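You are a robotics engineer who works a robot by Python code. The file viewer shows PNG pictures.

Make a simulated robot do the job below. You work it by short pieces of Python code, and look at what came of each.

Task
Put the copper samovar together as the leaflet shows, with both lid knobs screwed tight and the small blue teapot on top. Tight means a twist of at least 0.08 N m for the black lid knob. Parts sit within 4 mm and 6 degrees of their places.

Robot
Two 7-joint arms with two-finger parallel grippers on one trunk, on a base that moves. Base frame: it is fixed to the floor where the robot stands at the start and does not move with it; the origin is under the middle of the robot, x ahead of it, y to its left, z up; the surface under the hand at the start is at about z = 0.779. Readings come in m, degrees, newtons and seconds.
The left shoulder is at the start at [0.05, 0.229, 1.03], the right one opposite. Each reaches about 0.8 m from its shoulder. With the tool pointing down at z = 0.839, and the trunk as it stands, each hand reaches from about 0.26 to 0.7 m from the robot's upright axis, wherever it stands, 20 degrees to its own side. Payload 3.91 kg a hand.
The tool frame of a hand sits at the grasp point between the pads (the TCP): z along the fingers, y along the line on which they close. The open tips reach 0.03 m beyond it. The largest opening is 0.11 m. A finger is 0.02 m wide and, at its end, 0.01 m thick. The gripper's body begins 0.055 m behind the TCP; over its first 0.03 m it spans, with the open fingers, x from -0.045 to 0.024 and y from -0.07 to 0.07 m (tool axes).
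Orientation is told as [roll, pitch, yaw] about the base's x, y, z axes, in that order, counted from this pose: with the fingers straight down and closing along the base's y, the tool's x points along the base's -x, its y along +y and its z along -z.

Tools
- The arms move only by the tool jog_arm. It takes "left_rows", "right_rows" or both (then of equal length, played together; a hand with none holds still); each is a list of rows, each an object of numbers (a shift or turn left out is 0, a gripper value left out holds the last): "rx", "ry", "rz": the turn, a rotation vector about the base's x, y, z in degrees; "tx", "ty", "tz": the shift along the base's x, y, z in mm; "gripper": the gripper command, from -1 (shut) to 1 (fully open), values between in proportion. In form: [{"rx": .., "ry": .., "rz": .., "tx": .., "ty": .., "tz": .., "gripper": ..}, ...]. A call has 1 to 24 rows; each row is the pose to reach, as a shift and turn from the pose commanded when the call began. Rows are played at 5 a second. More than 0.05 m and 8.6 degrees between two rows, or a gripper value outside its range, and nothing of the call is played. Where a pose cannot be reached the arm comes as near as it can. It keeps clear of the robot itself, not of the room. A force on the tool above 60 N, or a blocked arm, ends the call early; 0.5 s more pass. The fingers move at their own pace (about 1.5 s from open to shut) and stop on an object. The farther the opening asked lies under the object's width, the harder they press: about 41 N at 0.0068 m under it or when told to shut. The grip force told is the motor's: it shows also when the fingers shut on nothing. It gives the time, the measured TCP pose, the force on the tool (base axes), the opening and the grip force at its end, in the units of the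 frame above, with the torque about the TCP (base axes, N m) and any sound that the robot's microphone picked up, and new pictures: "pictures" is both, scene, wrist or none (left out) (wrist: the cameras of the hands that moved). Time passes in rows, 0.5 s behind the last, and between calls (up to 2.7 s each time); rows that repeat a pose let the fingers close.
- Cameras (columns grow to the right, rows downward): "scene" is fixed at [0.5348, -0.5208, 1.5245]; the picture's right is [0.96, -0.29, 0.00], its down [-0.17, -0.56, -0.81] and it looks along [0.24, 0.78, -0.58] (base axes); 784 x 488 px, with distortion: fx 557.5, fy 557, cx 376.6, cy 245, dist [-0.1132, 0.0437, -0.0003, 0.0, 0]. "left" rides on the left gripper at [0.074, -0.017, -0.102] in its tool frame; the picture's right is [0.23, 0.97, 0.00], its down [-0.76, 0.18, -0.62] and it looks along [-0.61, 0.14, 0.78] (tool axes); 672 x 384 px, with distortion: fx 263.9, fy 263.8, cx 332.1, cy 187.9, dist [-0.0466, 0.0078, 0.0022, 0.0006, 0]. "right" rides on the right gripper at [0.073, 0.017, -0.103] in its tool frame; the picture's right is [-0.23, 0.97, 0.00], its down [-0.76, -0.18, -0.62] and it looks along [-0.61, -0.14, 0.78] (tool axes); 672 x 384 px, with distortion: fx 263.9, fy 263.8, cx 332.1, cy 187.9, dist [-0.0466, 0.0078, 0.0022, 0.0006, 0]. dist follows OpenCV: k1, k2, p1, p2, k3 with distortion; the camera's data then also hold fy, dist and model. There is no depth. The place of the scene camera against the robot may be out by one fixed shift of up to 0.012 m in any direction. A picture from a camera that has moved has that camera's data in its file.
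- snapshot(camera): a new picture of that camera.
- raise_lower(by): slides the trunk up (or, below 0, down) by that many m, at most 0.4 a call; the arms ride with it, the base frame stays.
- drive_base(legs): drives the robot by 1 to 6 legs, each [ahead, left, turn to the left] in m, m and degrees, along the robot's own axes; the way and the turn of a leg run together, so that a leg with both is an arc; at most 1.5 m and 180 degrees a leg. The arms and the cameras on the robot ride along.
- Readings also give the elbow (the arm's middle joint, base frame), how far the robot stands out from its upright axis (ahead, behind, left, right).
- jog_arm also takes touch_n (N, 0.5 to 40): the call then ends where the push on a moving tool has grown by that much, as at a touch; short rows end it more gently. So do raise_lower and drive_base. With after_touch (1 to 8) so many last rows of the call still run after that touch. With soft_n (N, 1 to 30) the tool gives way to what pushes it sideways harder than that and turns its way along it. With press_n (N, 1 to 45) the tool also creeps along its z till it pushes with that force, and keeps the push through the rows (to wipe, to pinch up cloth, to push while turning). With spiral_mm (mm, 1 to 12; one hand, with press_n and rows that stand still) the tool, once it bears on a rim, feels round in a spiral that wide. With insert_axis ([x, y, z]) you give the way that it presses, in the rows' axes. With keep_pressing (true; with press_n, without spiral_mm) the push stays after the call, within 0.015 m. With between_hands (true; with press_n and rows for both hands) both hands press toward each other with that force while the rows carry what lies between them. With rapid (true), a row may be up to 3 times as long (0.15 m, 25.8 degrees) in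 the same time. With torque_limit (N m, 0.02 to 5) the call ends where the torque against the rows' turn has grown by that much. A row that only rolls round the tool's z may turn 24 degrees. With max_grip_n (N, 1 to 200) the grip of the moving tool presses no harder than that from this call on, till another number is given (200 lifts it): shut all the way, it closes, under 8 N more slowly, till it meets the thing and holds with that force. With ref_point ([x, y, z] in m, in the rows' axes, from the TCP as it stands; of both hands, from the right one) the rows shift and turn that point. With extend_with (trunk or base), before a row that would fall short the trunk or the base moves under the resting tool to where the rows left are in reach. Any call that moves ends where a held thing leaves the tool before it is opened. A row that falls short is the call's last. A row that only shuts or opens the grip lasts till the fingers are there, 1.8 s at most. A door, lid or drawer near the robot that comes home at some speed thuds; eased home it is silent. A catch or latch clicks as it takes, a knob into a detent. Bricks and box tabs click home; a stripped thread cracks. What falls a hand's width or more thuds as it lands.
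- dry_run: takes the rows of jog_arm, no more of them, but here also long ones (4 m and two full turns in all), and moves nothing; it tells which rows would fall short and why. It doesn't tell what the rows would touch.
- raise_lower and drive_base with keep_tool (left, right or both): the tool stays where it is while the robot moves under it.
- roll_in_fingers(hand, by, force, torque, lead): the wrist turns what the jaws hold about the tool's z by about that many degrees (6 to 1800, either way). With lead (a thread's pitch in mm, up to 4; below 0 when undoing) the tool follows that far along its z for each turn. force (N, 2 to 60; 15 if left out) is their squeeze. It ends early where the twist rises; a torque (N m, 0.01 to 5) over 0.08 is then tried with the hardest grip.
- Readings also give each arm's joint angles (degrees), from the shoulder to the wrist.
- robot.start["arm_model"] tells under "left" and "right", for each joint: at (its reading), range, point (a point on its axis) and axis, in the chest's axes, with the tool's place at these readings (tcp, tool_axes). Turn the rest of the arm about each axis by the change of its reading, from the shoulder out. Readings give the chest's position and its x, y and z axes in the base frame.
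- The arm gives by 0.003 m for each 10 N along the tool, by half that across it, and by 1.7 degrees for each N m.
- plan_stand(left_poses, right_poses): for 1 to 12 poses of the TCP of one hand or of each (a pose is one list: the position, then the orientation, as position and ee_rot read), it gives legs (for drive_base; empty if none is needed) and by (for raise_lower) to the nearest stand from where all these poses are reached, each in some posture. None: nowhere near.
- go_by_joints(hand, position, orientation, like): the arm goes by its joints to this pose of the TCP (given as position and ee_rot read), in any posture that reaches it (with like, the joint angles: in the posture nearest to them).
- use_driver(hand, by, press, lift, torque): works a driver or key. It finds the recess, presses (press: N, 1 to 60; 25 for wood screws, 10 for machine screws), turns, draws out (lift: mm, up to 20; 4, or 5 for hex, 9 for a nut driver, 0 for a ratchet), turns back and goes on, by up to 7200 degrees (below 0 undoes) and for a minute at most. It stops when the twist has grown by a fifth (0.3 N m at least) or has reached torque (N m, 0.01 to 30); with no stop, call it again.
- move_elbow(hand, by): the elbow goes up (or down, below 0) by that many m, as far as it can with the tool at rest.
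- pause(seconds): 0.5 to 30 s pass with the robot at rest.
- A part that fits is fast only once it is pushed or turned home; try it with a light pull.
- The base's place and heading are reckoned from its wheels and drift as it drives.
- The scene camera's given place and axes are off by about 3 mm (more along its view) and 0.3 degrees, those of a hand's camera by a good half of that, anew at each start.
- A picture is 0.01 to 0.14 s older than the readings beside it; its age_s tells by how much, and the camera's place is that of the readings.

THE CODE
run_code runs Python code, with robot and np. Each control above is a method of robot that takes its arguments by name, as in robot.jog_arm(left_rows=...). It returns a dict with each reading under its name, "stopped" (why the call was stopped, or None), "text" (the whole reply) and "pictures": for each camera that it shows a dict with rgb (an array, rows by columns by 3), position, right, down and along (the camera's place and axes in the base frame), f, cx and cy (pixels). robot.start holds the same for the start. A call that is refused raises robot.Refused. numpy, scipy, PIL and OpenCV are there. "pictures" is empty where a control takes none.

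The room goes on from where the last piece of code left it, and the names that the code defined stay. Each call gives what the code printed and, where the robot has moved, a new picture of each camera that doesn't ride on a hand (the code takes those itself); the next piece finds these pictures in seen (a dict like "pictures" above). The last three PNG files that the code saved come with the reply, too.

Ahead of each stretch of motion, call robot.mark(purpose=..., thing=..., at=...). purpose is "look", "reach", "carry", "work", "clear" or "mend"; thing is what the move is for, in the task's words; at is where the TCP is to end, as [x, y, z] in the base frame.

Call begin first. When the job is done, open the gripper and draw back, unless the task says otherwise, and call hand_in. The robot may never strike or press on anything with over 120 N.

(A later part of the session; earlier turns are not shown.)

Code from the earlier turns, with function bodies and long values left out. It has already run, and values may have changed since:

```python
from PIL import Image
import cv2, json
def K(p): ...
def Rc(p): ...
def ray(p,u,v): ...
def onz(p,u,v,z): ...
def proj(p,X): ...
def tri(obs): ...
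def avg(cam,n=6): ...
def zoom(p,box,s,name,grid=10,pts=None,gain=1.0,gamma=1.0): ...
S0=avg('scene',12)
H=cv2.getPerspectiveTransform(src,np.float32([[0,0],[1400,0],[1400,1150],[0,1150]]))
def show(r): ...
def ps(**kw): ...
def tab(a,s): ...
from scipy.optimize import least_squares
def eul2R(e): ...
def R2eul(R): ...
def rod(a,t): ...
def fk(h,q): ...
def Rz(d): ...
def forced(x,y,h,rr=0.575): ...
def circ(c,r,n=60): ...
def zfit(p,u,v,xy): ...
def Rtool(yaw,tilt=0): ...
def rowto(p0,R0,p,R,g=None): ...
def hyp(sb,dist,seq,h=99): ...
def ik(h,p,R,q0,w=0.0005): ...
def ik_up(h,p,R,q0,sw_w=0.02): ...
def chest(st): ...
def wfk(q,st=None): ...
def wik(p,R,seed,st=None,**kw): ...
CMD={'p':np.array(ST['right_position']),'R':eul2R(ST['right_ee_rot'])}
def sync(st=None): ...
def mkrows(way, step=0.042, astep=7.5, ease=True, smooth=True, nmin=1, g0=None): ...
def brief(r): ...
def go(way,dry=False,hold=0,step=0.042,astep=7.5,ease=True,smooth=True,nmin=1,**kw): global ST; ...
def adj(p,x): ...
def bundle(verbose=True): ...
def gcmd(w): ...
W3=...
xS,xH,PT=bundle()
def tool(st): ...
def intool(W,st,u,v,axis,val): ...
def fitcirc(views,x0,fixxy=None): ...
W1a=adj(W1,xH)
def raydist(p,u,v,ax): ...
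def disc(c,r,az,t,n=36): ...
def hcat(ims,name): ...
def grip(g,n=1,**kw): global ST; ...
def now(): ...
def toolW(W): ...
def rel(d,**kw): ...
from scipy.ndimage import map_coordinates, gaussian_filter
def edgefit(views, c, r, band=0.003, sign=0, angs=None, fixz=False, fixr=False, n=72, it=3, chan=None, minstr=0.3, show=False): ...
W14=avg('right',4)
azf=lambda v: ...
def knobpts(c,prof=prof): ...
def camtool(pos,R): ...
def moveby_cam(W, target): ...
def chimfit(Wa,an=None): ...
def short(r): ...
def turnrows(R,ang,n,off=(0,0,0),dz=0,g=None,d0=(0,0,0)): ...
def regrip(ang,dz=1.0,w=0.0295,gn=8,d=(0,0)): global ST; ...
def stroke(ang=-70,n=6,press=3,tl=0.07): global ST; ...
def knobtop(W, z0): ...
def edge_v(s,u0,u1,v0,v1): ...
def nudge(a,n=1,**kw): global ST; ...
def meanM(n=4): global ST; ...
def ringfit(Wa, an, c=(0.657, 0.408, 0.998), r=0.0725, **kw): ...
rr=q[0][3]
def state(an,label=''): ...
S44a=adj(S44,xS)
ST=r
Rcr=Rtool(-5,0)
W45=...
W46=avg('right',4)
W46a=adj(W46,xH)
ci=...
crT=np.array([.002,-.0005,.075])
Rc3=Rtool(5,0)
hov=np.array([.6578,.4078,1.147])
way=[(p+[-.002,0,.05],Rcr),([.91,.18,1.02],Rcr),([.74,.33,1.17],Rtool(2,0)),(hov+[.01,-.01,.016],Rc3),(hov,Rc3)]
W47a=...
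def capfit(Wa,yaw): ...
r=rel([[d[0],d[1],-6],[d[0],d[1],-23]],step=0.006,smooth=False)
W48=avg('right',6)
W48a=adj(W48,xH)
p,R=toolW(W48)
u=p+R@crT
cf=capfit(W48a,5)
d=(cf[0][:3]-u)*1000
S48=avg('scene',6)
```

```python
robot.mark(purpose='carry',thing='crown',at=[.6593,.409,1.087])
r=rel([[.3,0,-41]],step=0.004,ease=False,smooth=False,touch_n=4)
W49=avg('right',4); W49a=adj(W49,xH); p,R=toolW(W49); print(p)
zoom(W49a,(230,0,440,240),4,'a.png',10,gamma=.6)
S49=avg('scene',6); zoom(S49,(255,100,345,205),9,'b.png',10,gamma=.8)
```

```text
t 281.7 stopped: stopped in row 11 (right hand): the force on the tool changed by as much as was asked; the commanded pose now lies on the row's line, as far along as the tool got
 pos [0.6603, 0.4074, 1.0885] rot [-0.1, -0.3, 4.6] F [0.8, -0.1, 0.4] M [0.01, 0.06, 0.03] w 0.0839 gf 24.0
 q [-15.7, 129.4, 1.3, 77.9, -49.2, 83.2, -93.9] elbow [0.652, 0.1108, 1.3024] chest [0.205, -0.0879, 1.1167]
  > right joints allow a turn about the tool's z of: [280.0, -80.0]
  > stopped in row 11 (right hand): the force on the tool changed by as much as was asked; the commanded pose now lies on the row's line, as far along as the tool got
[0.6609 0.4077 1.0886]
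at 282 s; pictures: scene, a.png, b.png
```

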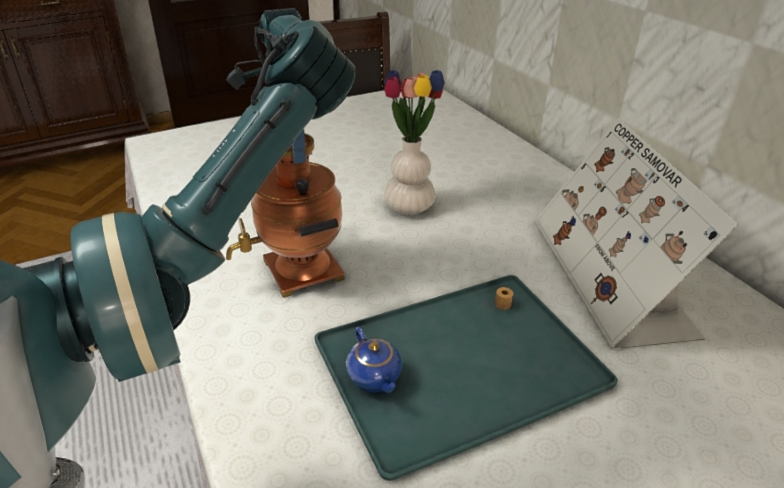

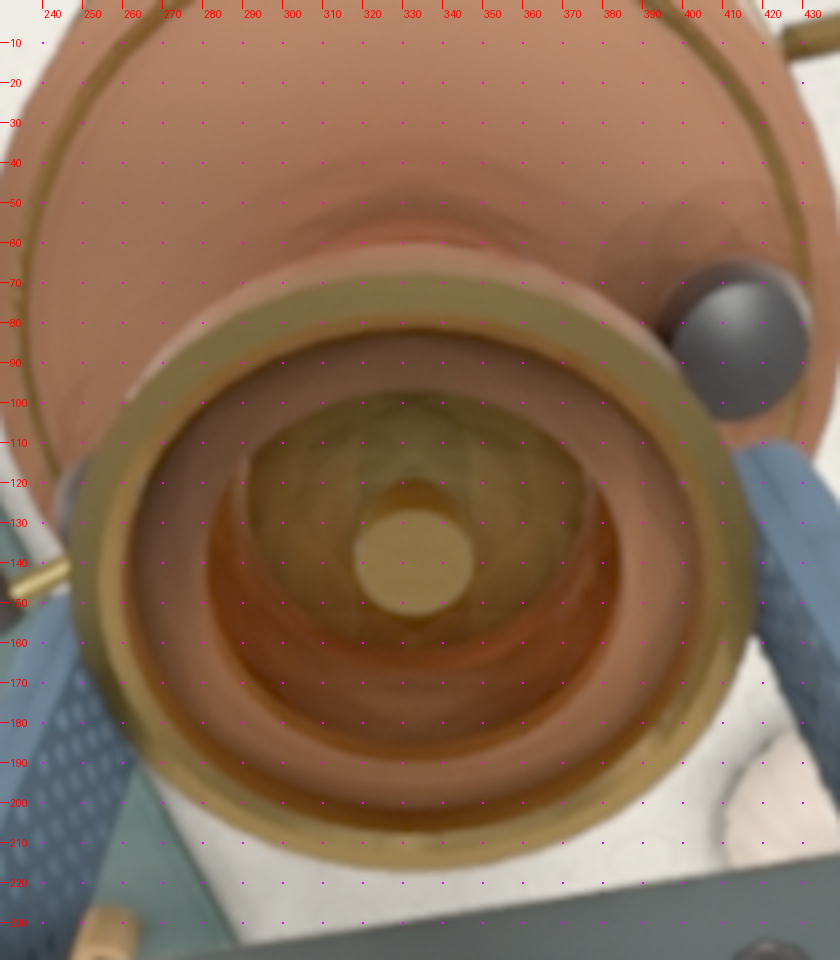

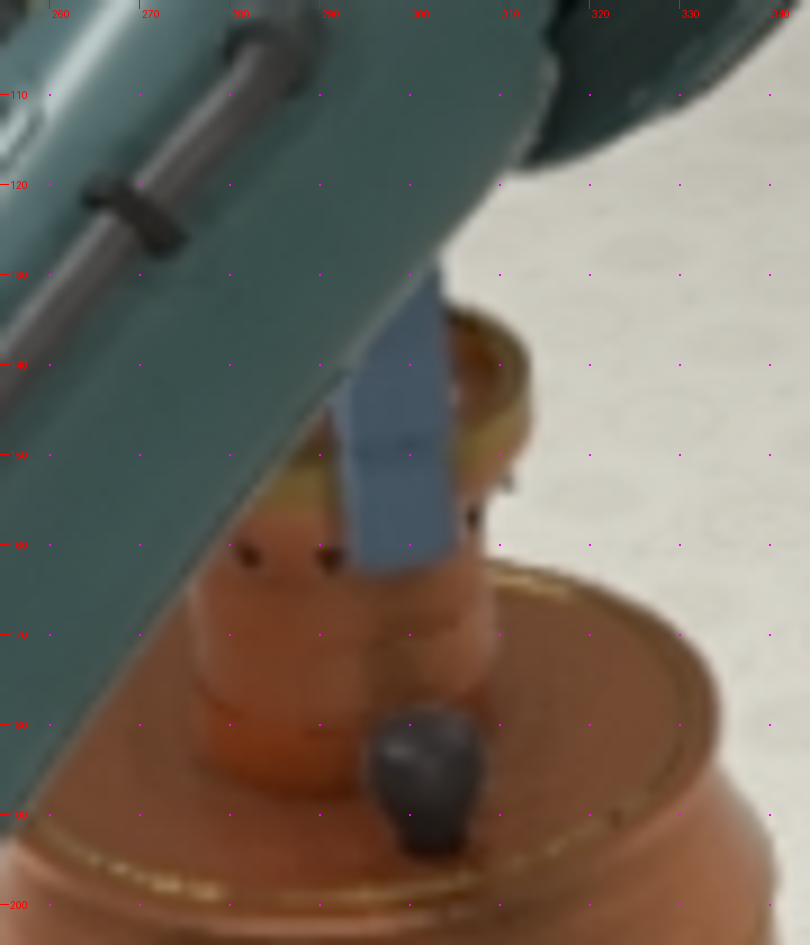

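```python
def rect(p,box,s): return zoom(p,box,s,None,0,gamma=.7)
leaf=Image.fromarray(cv2.warpPerspective(S0['rgb'],H,(1400,1150),flags=cv2.INTER_LANCZOS4))
a=leaf.crop((290,790,440,920)).resize((520,520),Image.BICUBIC); b=leaf.crop((800,510,950,640)).resize((520,520),Image.BICUBIC); c_=leaf.crop((930,445,1060,555)).resize((520,520),Image.BICUBIC)
hcat([a,b,c_],'a.png')
hcat([rect(W3,(272,160,317,200),14).rotate(180),rect(W14,(85,250,135,295),13).rotate(180)],'b.png')
hcat([zoom(S0,(335,320,412,400),9,None,10,gamma=.7),zoom(W14,(0,0,105,70),8,None,10,gamma=.7)],'c.png')
```

```text
at 282 s; pictures: a.png, b.png, c.png
```

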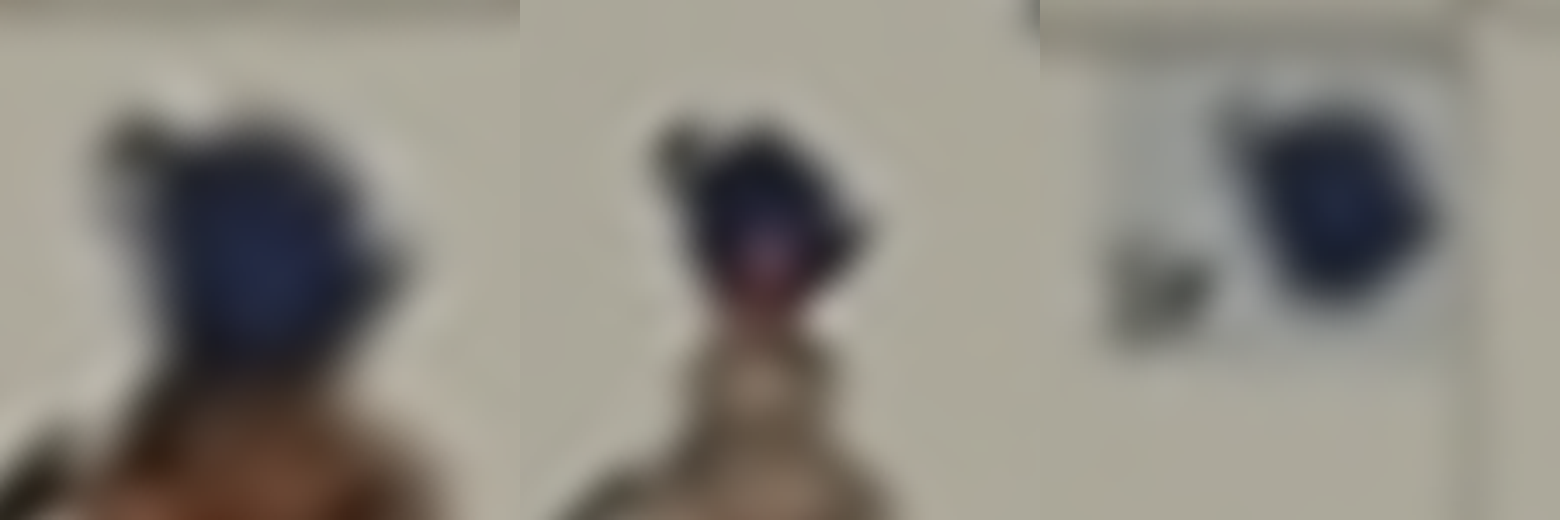

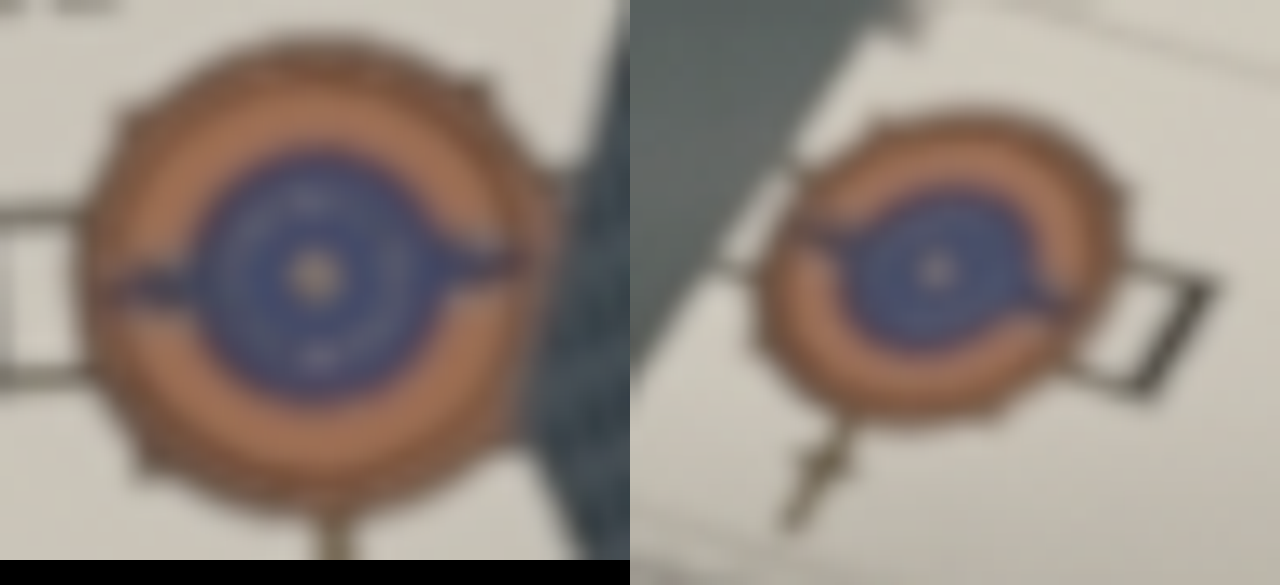

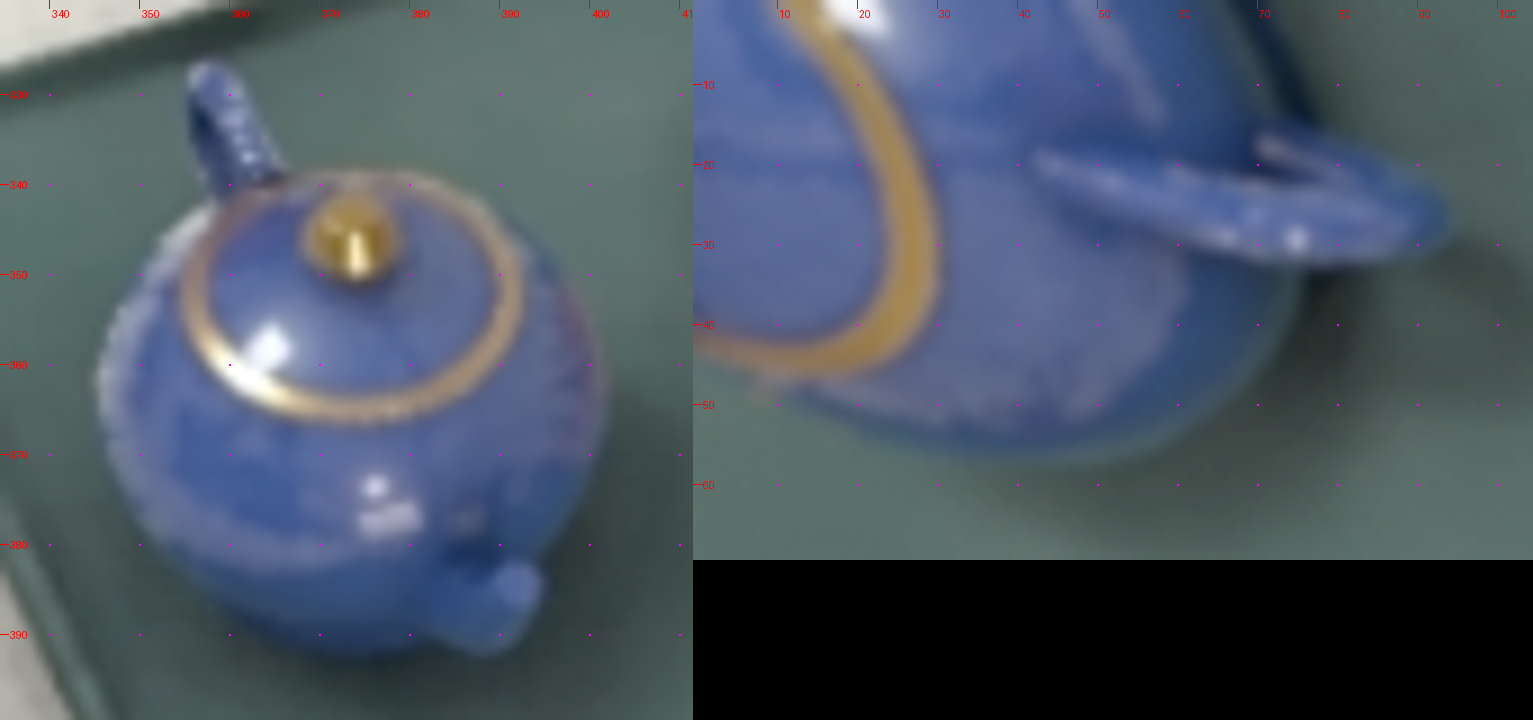

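```python
pk=PT['potknob']; hd=onz(S44a,357.3,328,.836); sp=onz(S44a,392,384,.843); azP=azf(hd-sp); print(pk,hd,sp,azP)
robot.mark(purpose='clear',thing='crown',at=[.66,.407,1.125])
r=robot.jog_arm(right_rows=[dict(tz=0.5,gripper=gcmd(.098))]); ST=r; short(r); sync()
Rp=Rtool(azP-180,0); pre=np.array([pk[0]+.001,pk[1]+.001,.915])
p=CMD['p']; Rn=CMD['R']
way=[(p+[0,0,.035],Rn),(p+[.01,-.06,.045],Rtool(-8,0),1.0),([.71,.16,1.05],Rtool(-55,0),1.0),(pre+[0,0,.035],Rp),(pre,Rp)]
robot.mark(purpose='reach',thing='blue teapot',at=list(map(float,pre)))
r=go(way,step=0.04,hold=1)
if r:
    W50=avg('right',6); ST50=ST; S50=avg('scene',8); W50a=adj(W50,xH); print(toolW(W50)[0])
    zoom(W50a,(220,0,460,240),5,'a.png',10,gamma=.8)
    zoom(S50,(240,120,350,240),8,'b.png',10)
```

```text
[0.7153 0.0791 0.8572] [0.7067 0.1466 0.836 ] [0.7228 0.0056 0.843 ] 96.52658402505972
282.4 [0.6597, 0.4078, 1.0894] [-0.1, -0.3, 4.6] F [-0.6, 0.8, 0.5] M [0.01, 0.01, -0.01] w 0.098 0.1 []
t 285.7 stopped: None
 pos [0.717, 0.0803, 0.9148] rot [-0.2, 0.4, -83.4] F [0.1, 0.6, 0.3] M [0.01, 0.02, -0.02] w 0.1101 gf 0.0
 q [65.3, 145.8, -89.4, 127.4, -81.1, 66.8, -17.4] elbow [0.6486, -0.189, 1.2187] chest [0.2046, -0.0866, 1.1166]
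  > right joints allow a turn about the tool's z of: [200.0, -150.0]
[0.7199 0.0809 0.9151]
at 286 s; pictures: scene, a.png, b.png
```

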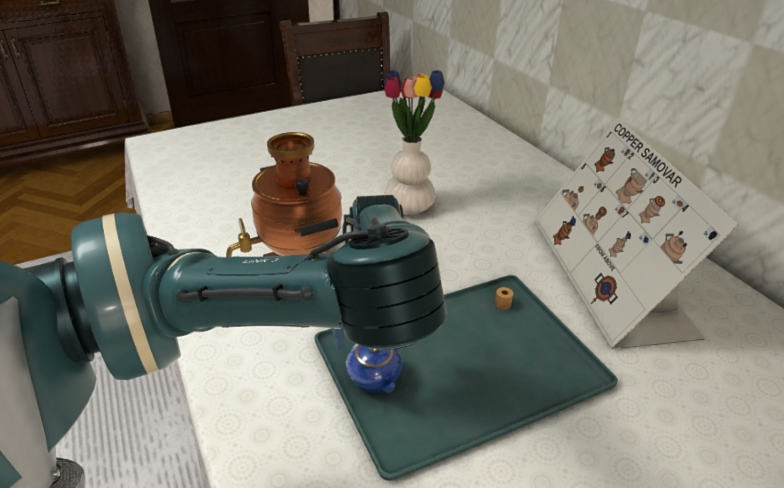

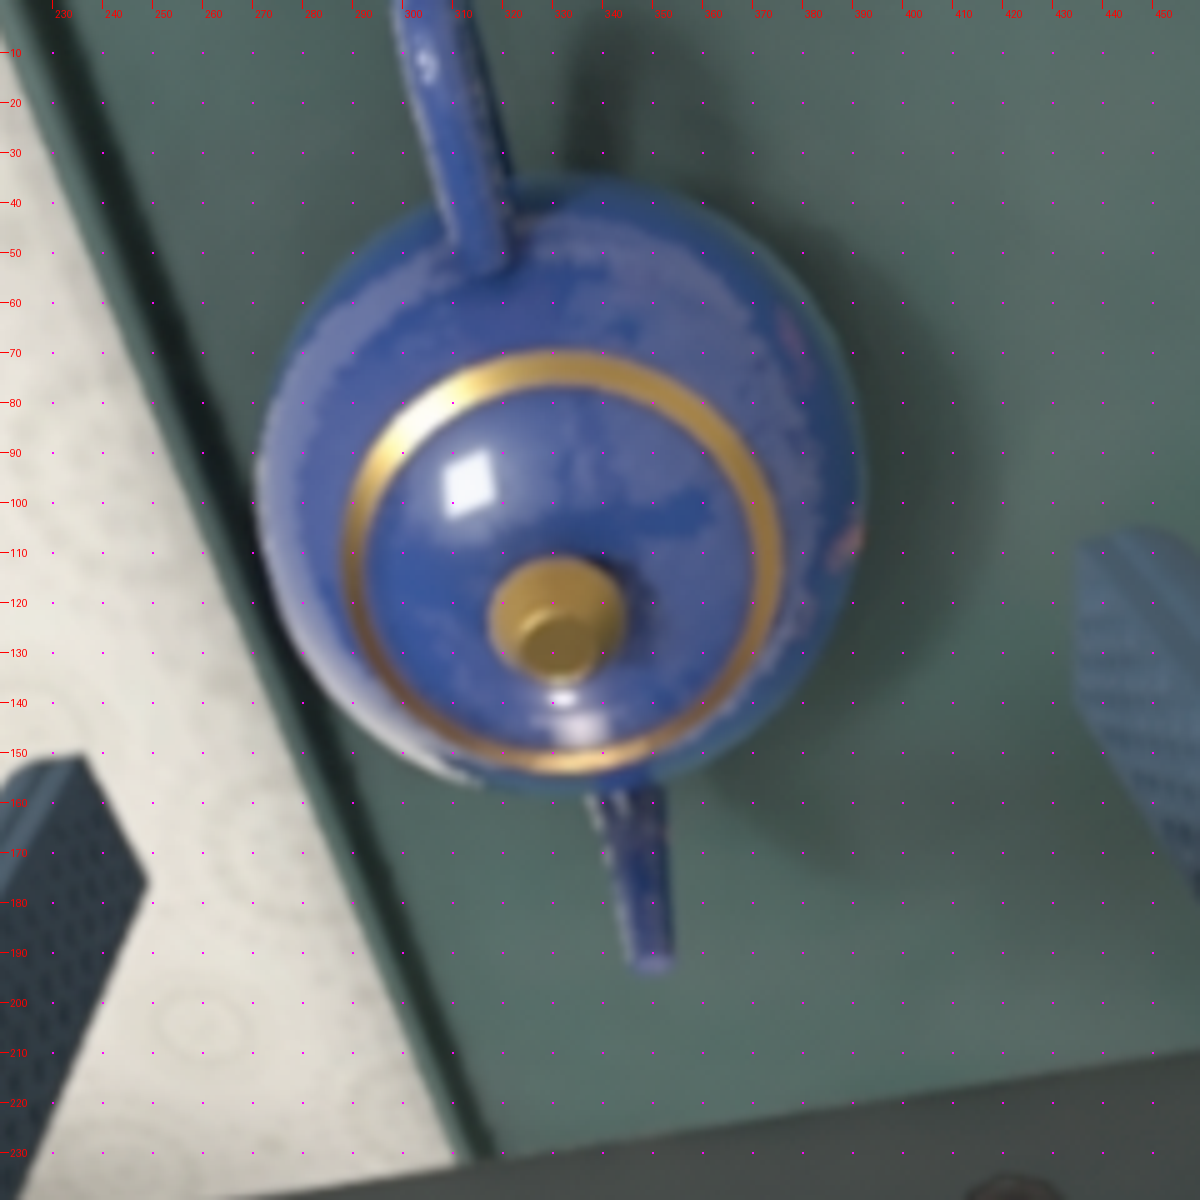

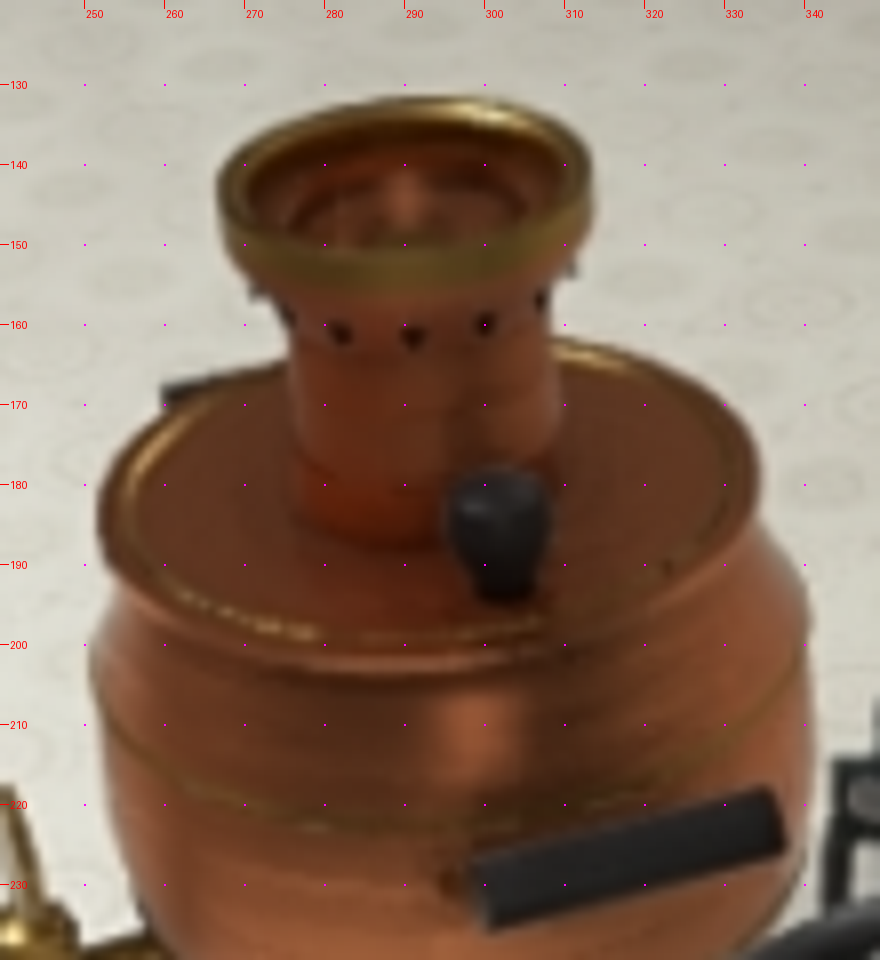

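```python
S50a=adj(S50,xS)
gr=edgefit([(W50a,None),(S44a,None),(W1a,list(range(-60,150,5)))],(.7165,.080,.842),.0255,band=.003,chan=(1,0,-1)); print('ring inner',gr)
gr1=edgefit([(W50a,None)],tuple(gr[0][:3]),gr[0][3],band=.003,chan=(1,0,-1),fixz=True); print(gr1)
pc=gr1[0][:2]
print('belly W50',[raydist(W50a,u,v,pc) for u,v in [(270,97),(393,98)]])
print('belly S',[raydist(S44a,u,v,gr[0][:2]) for u,v in [(345.2,362),(401.8,362),(346.5,371),(399.5,372),(350,379),(347,353),(398.5,351)]])
print('belly W1',[raydist(W1a,u,v,gr[0][:2]) for u,v in [(148,18),(146,8),(147,27),(143,36)]])
sp,e=tri([(W50a,350,192),(S44a,392,384)]); print('spout',sp,e,azf(gr[0][:3]-sp))
for uv,z in [((316,52),.833),((305.5,10),.838)]:
    h=onz(W50a,*uv,z); print(h,azf(h-gr1[0][:3]))
print(azf(onz(W50a,305.5,10,.838)-onz(W50a,350,192,sp[2])))
cfit=fitcirc([(S50a,[(266.5,143),(313.5,141),(292,131.3),(275,135),(307,133.8)])],[.658,.407,1.075,.042]); print(cfit)
```

```text
ring inner (array([0.7174, 0.0794, 0.8429, 0.027 ]), 0.35, [72, 51, 40])
(array([0.7175, 0.0794, 0.8429, 0.0271]), 0.19, [72])
belly W50 [(0.0416, 0.8736), (0.0418, 0.8704)]
belly S [(0.0486, 0.8212), (0.0449, 0.8203), (0.0471, 0.799), (0.0417, 0.7954), (0.0419, 0.7781), (0.0449, 0.842), (0.0388, 0.8456)]
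belly W1 [(0.0358, 0.7646), (0.0264, 0.7459), (0.0415, 0.7858), (0.0442, 0.8103)]
spout [0.7245 0.0079 0.8399] [array([-1. , -0.1]), array([ 0.5, -0.1])] 95.70130081997841
[0.712 0.12  0.833] 97.72767129624128
[0.7097 0.1439 0.838 ] 96.89882050934933
96.56827255566066
(array([ 0.5339, -0.5281,  1.5079,  0.    ]), array([ 0.,  0.,  0., -0., -0.]))
at 286 s; pictures: none, as the robot has not moved
```

```python
d=moveby_cam(W50,[.7175,.0795,.832]); print(d)
robot.mark(purpose='reach',thing='blue teapot',at=[.7175,.0795,.832])
r=rel([[d[0],d[1],-30],d],step=0.016,smooth=False)
if r:
    Wp=avg('right',2)
    r=grip(-1,max_grip_n=22)
    W51=avg('right',4); ST51=ST; W51a=adj(W51,xH); p,R=toolW(W51); print(p)
    hcat([zoom(W,(200,20,470,250),3,None,20,gamma=.8) for W in (Wp,W51)],'a.png')
```

```text
[ -2.3801  -1.4126 -83.1382]
t 287.5 stopped: None
 pos [0.7149, 0.0785, 0.8329] rot [-0.2, 0.3, -83.3] F [-0.8, 0.2, -0.4] M [0.02, 0.01, 0.02] w 0.1101 gf 0.1
 q [67.4, 137.9, -105.9, 125.1, -93.5, 54.6, -11.7] elbow [0.6762, -0.1654, 1.1962] chest [0.205, -0.0875, 1.116]
  > right joints allow a turn about the tool's z of: [180.0, -160.0]
t 288.8 stopped: None
 pos [0.715, 0.0785, 0.833] rot [-0.2, 0.3, -83.3] F [0.2, 0.1, -0.1] M [0.0, 0.0, -0.02] w 0.0934 gf 20.2
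 q [67.3, 137.9, -105.9, 125.1, -93.5, 54.6, -11.6] elbow [0.6766, -0.1671, 1.1935] chest [0.2049, -0.0875, 1.1159]
  > right_mean force: [0.34, -0.09, 0.04]
  > right joints allow a turn about the tool's z of: [180.0, -160.0]
[0.7162 0.0784 0.8325]
at 289 s; pictures: scene, a.png
```

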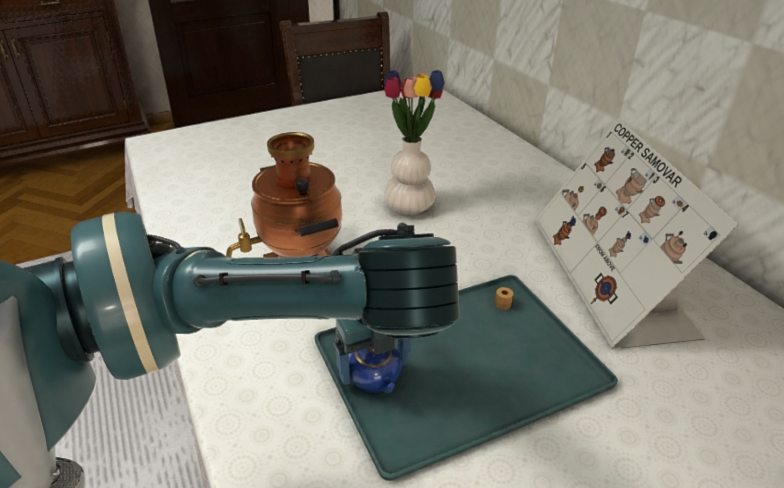

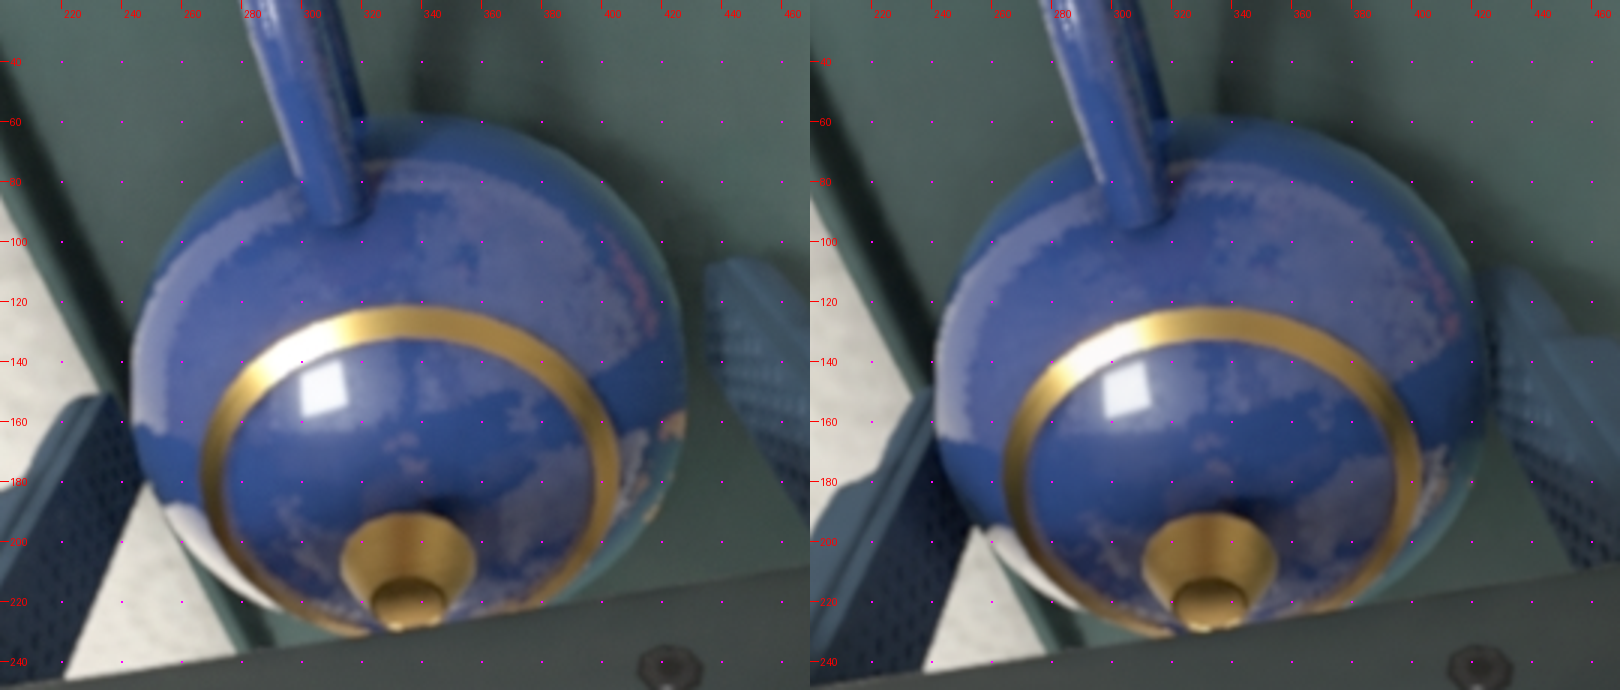

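```python
tq=edgefit([(W51a,[-83.3+a for a in range(75,270,4)])],(p[0],p[1],.8429),.0271,band=.003,chan=(1,0,-1),fixr=True); print(tq)
tpT=R.T@(tq[0][:3]-p); print('ring in tool',tpT)
tpB=tpT+R.T@np.array([0,0,-.0596])
p9,R9=toolW(W49)
g9=ringfit(W49a,[5+a for a in list(range(75,135,3))+list(range(215,280,3))],r=rr,fixr=True); b9=edgefit([(W49a,[5+a for a in list(range(110,250,4))+list(range(-50,40,4))])],(p9[0]-.002,p9[1],p9[2]-.0131),.037,band=.003,chan=(1,1,0),fixz=True)
print(g9,b9,b9[0][:3]-g9[0][:3])
Rp2=Rtool(-81.2,0)
hov=np.array([.6583,.4072,1.145]); hov[:2]-=(Rp2@tpB)[:2]
p=CMD['p']
way=[(p+[0,0,.05],Rp),([.72,.12,1.03],Rp),([.69,.25,1.155],Rp2),(hov+[.003,-.02,.014],Rp2),(hov,Rp2)]
robot.mark(purpose='carry',thing='blue teapot',at=list(map(float,hov)))
r=go(way,step=0.03,hold=1)
if r:
    W52=avg('right',6); ST52=ST; W52a=adj(W52,xH); p,R=toolW(W52); print(p)
    tq2=edgefit([(W52a,[-81.2+a for a in range(75,270,4)])],tuple(p+R@tpT),.0271,band=.003,chan=(1,0,-1),fixr=True); print(R.T@(tq2[0][:3]-p))
    zoom(W52a,(200,0,470,240),5,'a.png',10,gamma=.8,pts=proj(W52a,circ([.6583,.4072,1.075],.042,60)))
    S52=avg('scene',6); zoom(S52,(245,70,345,205),8,'b.png',10,gamma=.8)
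```

```text
(array([0.7156, 0.0782, 0.8436, 0.0271]), 0.04, [46])
ring in tool [-0.0001 -0.0006 -0.0111]
(array([0.657 , 0.4059, 0.9943, 0.0722]), 0.06, 7) (array([0.6586, 0.4071, 1.0755, 0.0369]), 0.02, [58]) [0.0017 0.0012 0.0812]
t 293.3 stopped: None
 pos [0.6612, 0.4075, 1.1451] rot [-0.2, 0.4, -81.0] F [0.8, 0.0, -2.1] M [-0.02, -0.01, 0.03] w 0.0934 gf 19.5
 q [-15.6, 129.0, 9.9, 70.6, -51.7, 93.8, -8.7] elbow [0.6475, 0.1085, 1.3007] chest [0.205, -0.0874, 1.1159]
  > right joints allow a turn about the tool's z of: [190.0, -170.0]
[0.6637 0.4081 1.1476]
[ 0.     -0.0006 -0.0115]
at 293 s; pictures: scene, a.png, b.png
```

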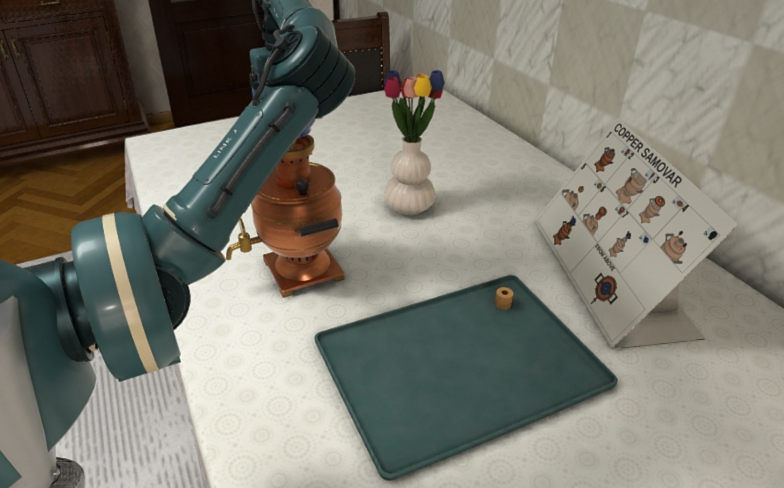

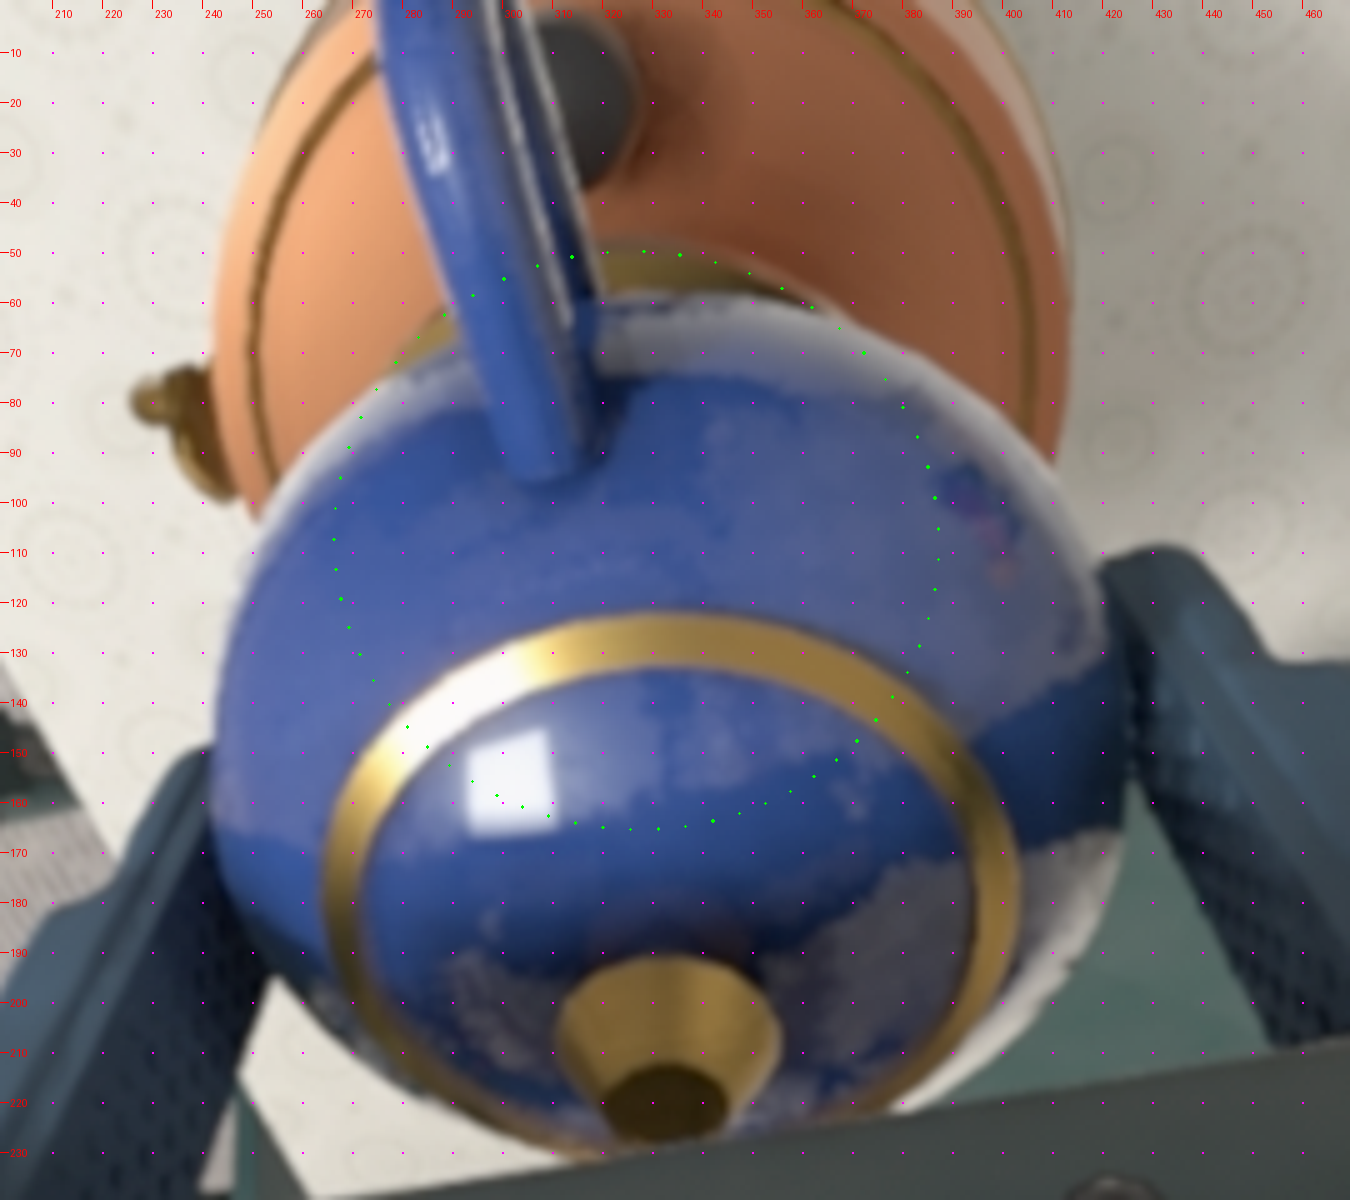

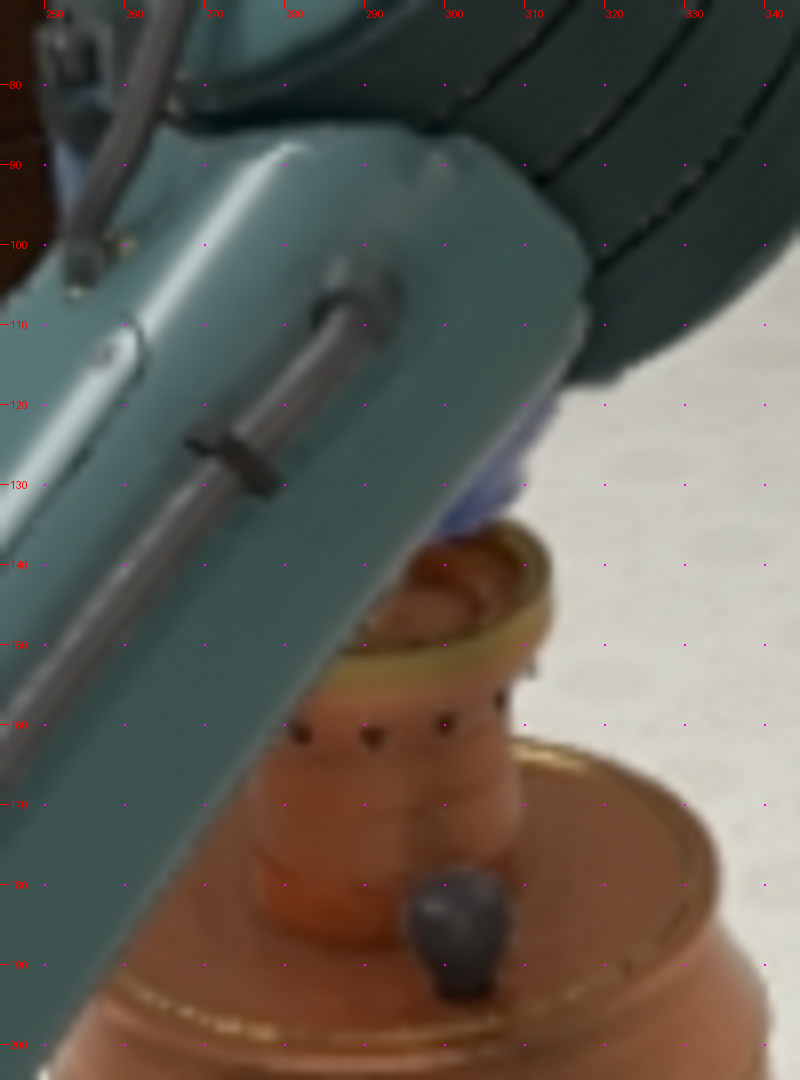

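```python
anT=[-81.2+a for a in list(range(88,135,2))+list(range(212,268,2))]
g=ringfit(W52a,anT,c=(.657,.406,.997),r=rr,fixr=True); print(g)
g2=ringfit(W47a,[5+a for a in list(range(88,135,2))+list(range(212,268,2))],c=(.657,.406,.997),r=rr,fixr=True); print('W47 ring',g2,'cap',capfit(W47a,5)[0])
p,R=toolW(W52); u=p+R@tpB; d=(g[0][:2]+[.0015,.0012]-u[:2])*1000; print(u,d)
robot.mark(purpose='carry',thing='blue teapot',at=[.658,.407,1.128])
r=rel([[d[0]*.85,d[1]*.85,-5],[d[0]*.85,d[1]*.85,-16]],step=0.005,smooth=False)
W53=avg('right',6); W53a=adj(W53,xH); p,R=toolW(W53); g=ringfit(W53a,anT,c=(.657,.406,.997),r=rr,fixr=True); u=p+R@tpB; d=(g[0][:2]+[.0015,.0012]-u[:2])*1000; print(p,g,u,d)
S53=avg('scene',6); zoom(S53,(245,70,345,205),8,'b.png',10,gamma=.8)
```

```text
Traceback (most recent call last):
  File "code106", line 3, in <module>
    g=ringfit(W52a,anT,c=(.657,.406,.997),r=rr,fixr=True); print(g)
  File "code77", line 17, in ringfit
    s=least_squares(f,x,x_scale=.001,loss='soft_l1',f_scale=.2); x=s.x
  File "code77", line 15, in f
    X=Wa['position']+D*((z-Wa['position'][2])/D[:,2])[:,None]
                                              ~^^^^^
IndexError: too many indices for array: array is 1-dimensional, but 2 were indexed
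at 293 s; pictures: none, as the robot has not moved
```

```python
def ringdark(Wa,an,c=(.657,.406,.997),r=.0722):
    x=np.array(c,float); col=-np.log(gaussian_filter(Wa['rgb'][...,0].astype(float),.6)+1)
    for it in range(3):
        pts=[]
        for a in np.radians(an):
            rs=np.linspace(-.004,.004,41); uv=proj(Wa,np.c_[x[0]+(r+rs)*np.cos(a),x[1]+(r+rs)*np.sin(a),np.full(41,x[2])])
            if uv.min()<1: continue
            v=map_coordinates(col,[uv[:,1],uv[:,0]],order=1); v=v-np.linspace(v[0],v[-1],41); w=np.clip(v-v.max()/2,0,None)
            if v.max()>.08 and 3<np.argmax(v)<37: pts.append((uv*w[:,None]).sum(0)/w.sum())
        D=np.array([ray(Wa,*q) for q in pts])
        def f(y):
            X=Wa['position']+D*((y[2]-Wa['position'][2])/D[:,2])[:,None]
            return np.r_[(np.hypot(X[:,0]-y[0],X[:,1]-y[1])-r)*1e3,(y[2]-c[2])*300]
        s=least_squares(f,x,x_scale=.001,loss='soft_l1',f_scale=.2); x=s.x
    return x,round(float(np.median(abs(s.fun))),2),len(pts)
g=ringdark(W52a,anT,c=(.657,.406,.998)); print(g)
an5=[5+a for a in list(range(88,135,2))+list(range(212,268,2))]
print('W47',ringdark(W47a,an5),'W48',ringdark(W48a,an5),'W49',ringdark(W49a,an5),b9[0])
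p,R=toolW(W52); u=p+R@tpB; print(u)
zoom(W52a,(230,0,430,120),6,'a.png',10,gamma=.8,pts=proj(W52a,np.r_[circ(g[0],.0722,90),circ([g[0][0]+.0015,g[0][1]+.0012,g[0][2]+.070],.042,60)]))
```

```text
(array([0.6576, 0.4062, 0.9967]), 0.06, 52)
W47 (array([0.6567, 0.4084, 0.9955]), 0.05, 46) W48 (array([0.6564, 0.4073, 0.9952]), 0.06, 47) W49 (array([0.658 , 0.407 , 0.9954]), 0.07, 49) [0.6586 0.4071 1.0755 0.0369]
[0.6633 0.4078 1.0991]
at 293 s; pictures: a.png
```

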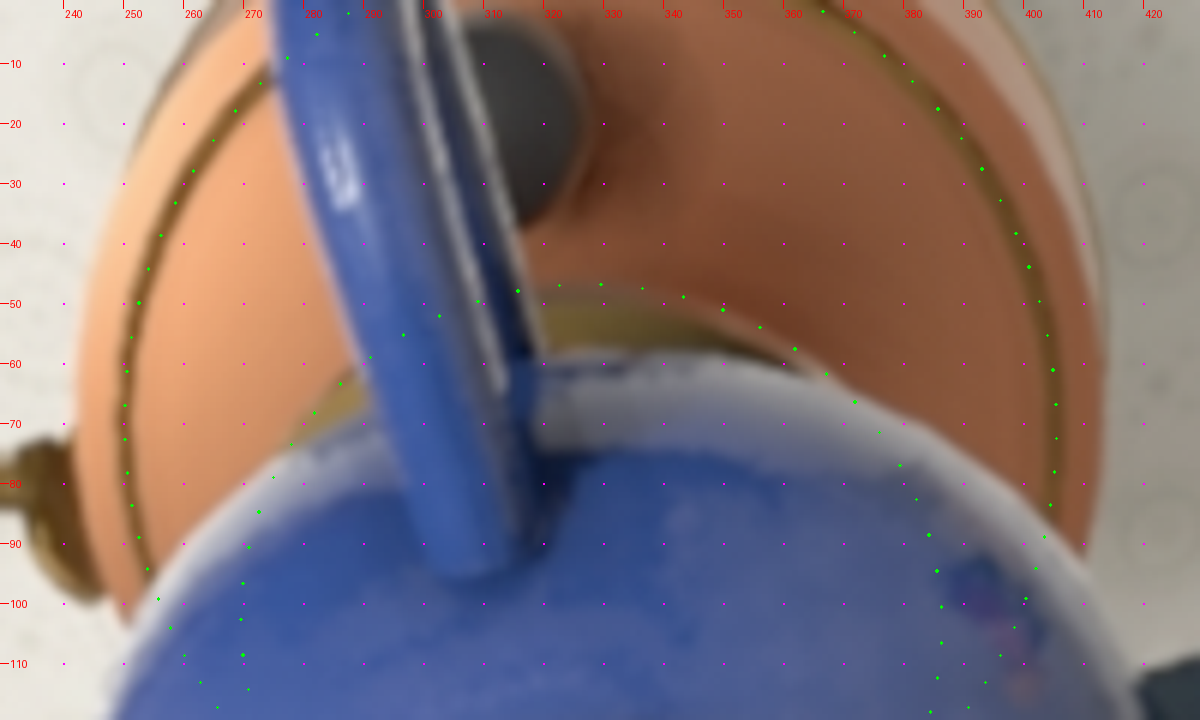

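```python
robot.mark(purpose='carry',thing='blue teapot',at=[.658,.407,1.129])
r=rel([[-4.2,-.9,-5],[-4.2,-.9,-16]],step=0.005,smooth=False)
W53=avg('right',6); W53a=adj(W53,xH); p,R=toolW(W53); g=ringdark(W53a,anT); u=p+R@tpB; d=(g[0][:2]+[.0008,.0006]-u[:2])*1000; print(p,g,u,d)
S53=avg('scene',6); zoom(S53,(245,70,345,205),8,'b.png',10,gamma=.8)
```

```text
t 294.7 stopped: None
 pos [0.6561, 0.4059, 1.1289] rot [-0.1, 0.3, -81.0] F [-0.7, -1.0, -2.1] M [-0.01, -0.01, 0.02] w 0.0934 gf 19.6
 q [-14.7, 127.8, 8.8, 74.6, -52.5, 91.3, -6.5] elbow [0.6493, 0.1022, 1.2987] chest [0.205, -0.0874, 1.1159]
  > right joints allow a turn about the tool's z of: [190.0, -170.0]
[0.6573 0.4067 1.1293] (array([0.6573, 0.4068, 0.9962]), 0.06, 50) [0.6568 0.4064 1.0808] [1.2923 1.0287]
at 295 s; pictures: scene, b.png
```

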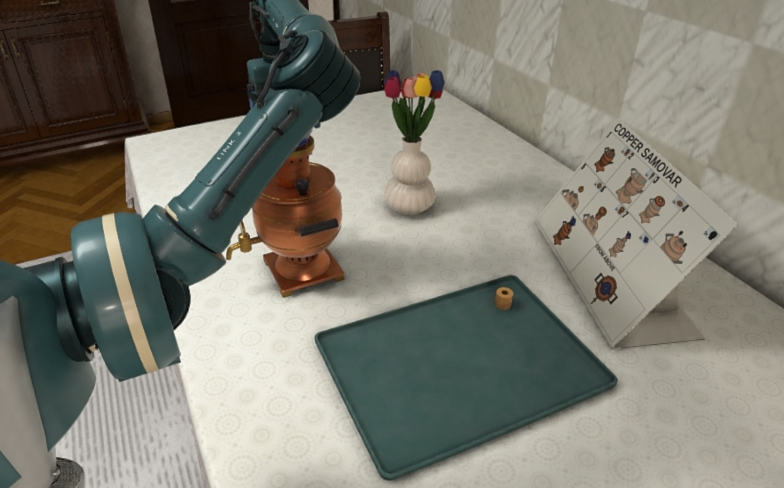

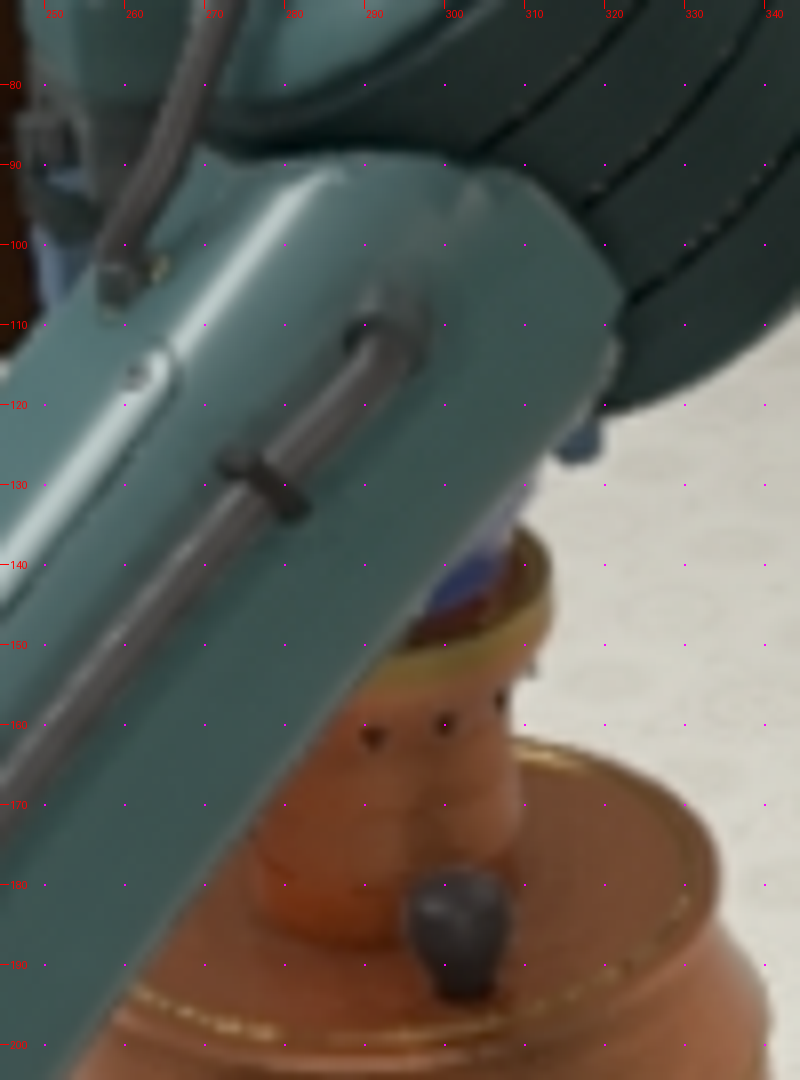

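```python
robot.mark(purpose='carry',thing='blue teapot',at=[.6575,.407,1.117])
r=rel([[1.2,1.0,-3],[1.2,1.0,-19]],step=0.002,ease=False,smooth=False,touch_n=3.5)
W54=avg('right',6); W54a=adj(W54,xH); p,R=toolW(W54); g=ringdark(W54a,anT[:20]+anT[-20:]); u=p+R@tpB; d=(g[0][:2]+[.0008,.0006]-u[:2])*1000; print(p,g,u,d)
tq3=edgefit([(W54a,[-81.2+a for a in range(75,270,4)])],tuple(p+R@tpT),.0271,band=.003,chan=(1,0,-1),fixr=True); print(R.T@(tq3[0][:3]-p))
S54=avg('scene',6); zoom(S54,(245,70,345,205),8,'b.png',10,gamma=.8)
```

```text
t 296.8 stopped: stopped in row 8 (right hand): the force on the tool changed by as much as was asked; the commanded pose now lies on the row's line, as far along as the tool got
 pos [0.6563, 0.4088, 1.1182] rot [-0.1, 0.3, -81.0] F [0.0, -0.5, -3.0] M [0.0, 0.01, 0.0] w 0.0934 gf 20.0
 q [-15.5, 127.2, 8.6, 75.1, -52.9, 90.0, -6.5] elbow [0.6542, 0.1086, 1.2923] chest [0.205, -0.0874, 1.1158]
  > right joints allow a turn about the tool's z of: [190.0, -170.0]
  > stopped in row 8 (right hand): the force on the tool changed by as much as was asked; the commanded pose now lies on the row's line, as far along as the tool got
[0.6585 0.4097 1.1198] (array([0.6575, 0.4076, 0.9967]), 0.05, 38) [0.658  0.4095 1.0713] [ 0.2444 -1.2754]
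[ 0.     -0.0006 -0.0116]
at 297 s; pictures: scene, b.png
```

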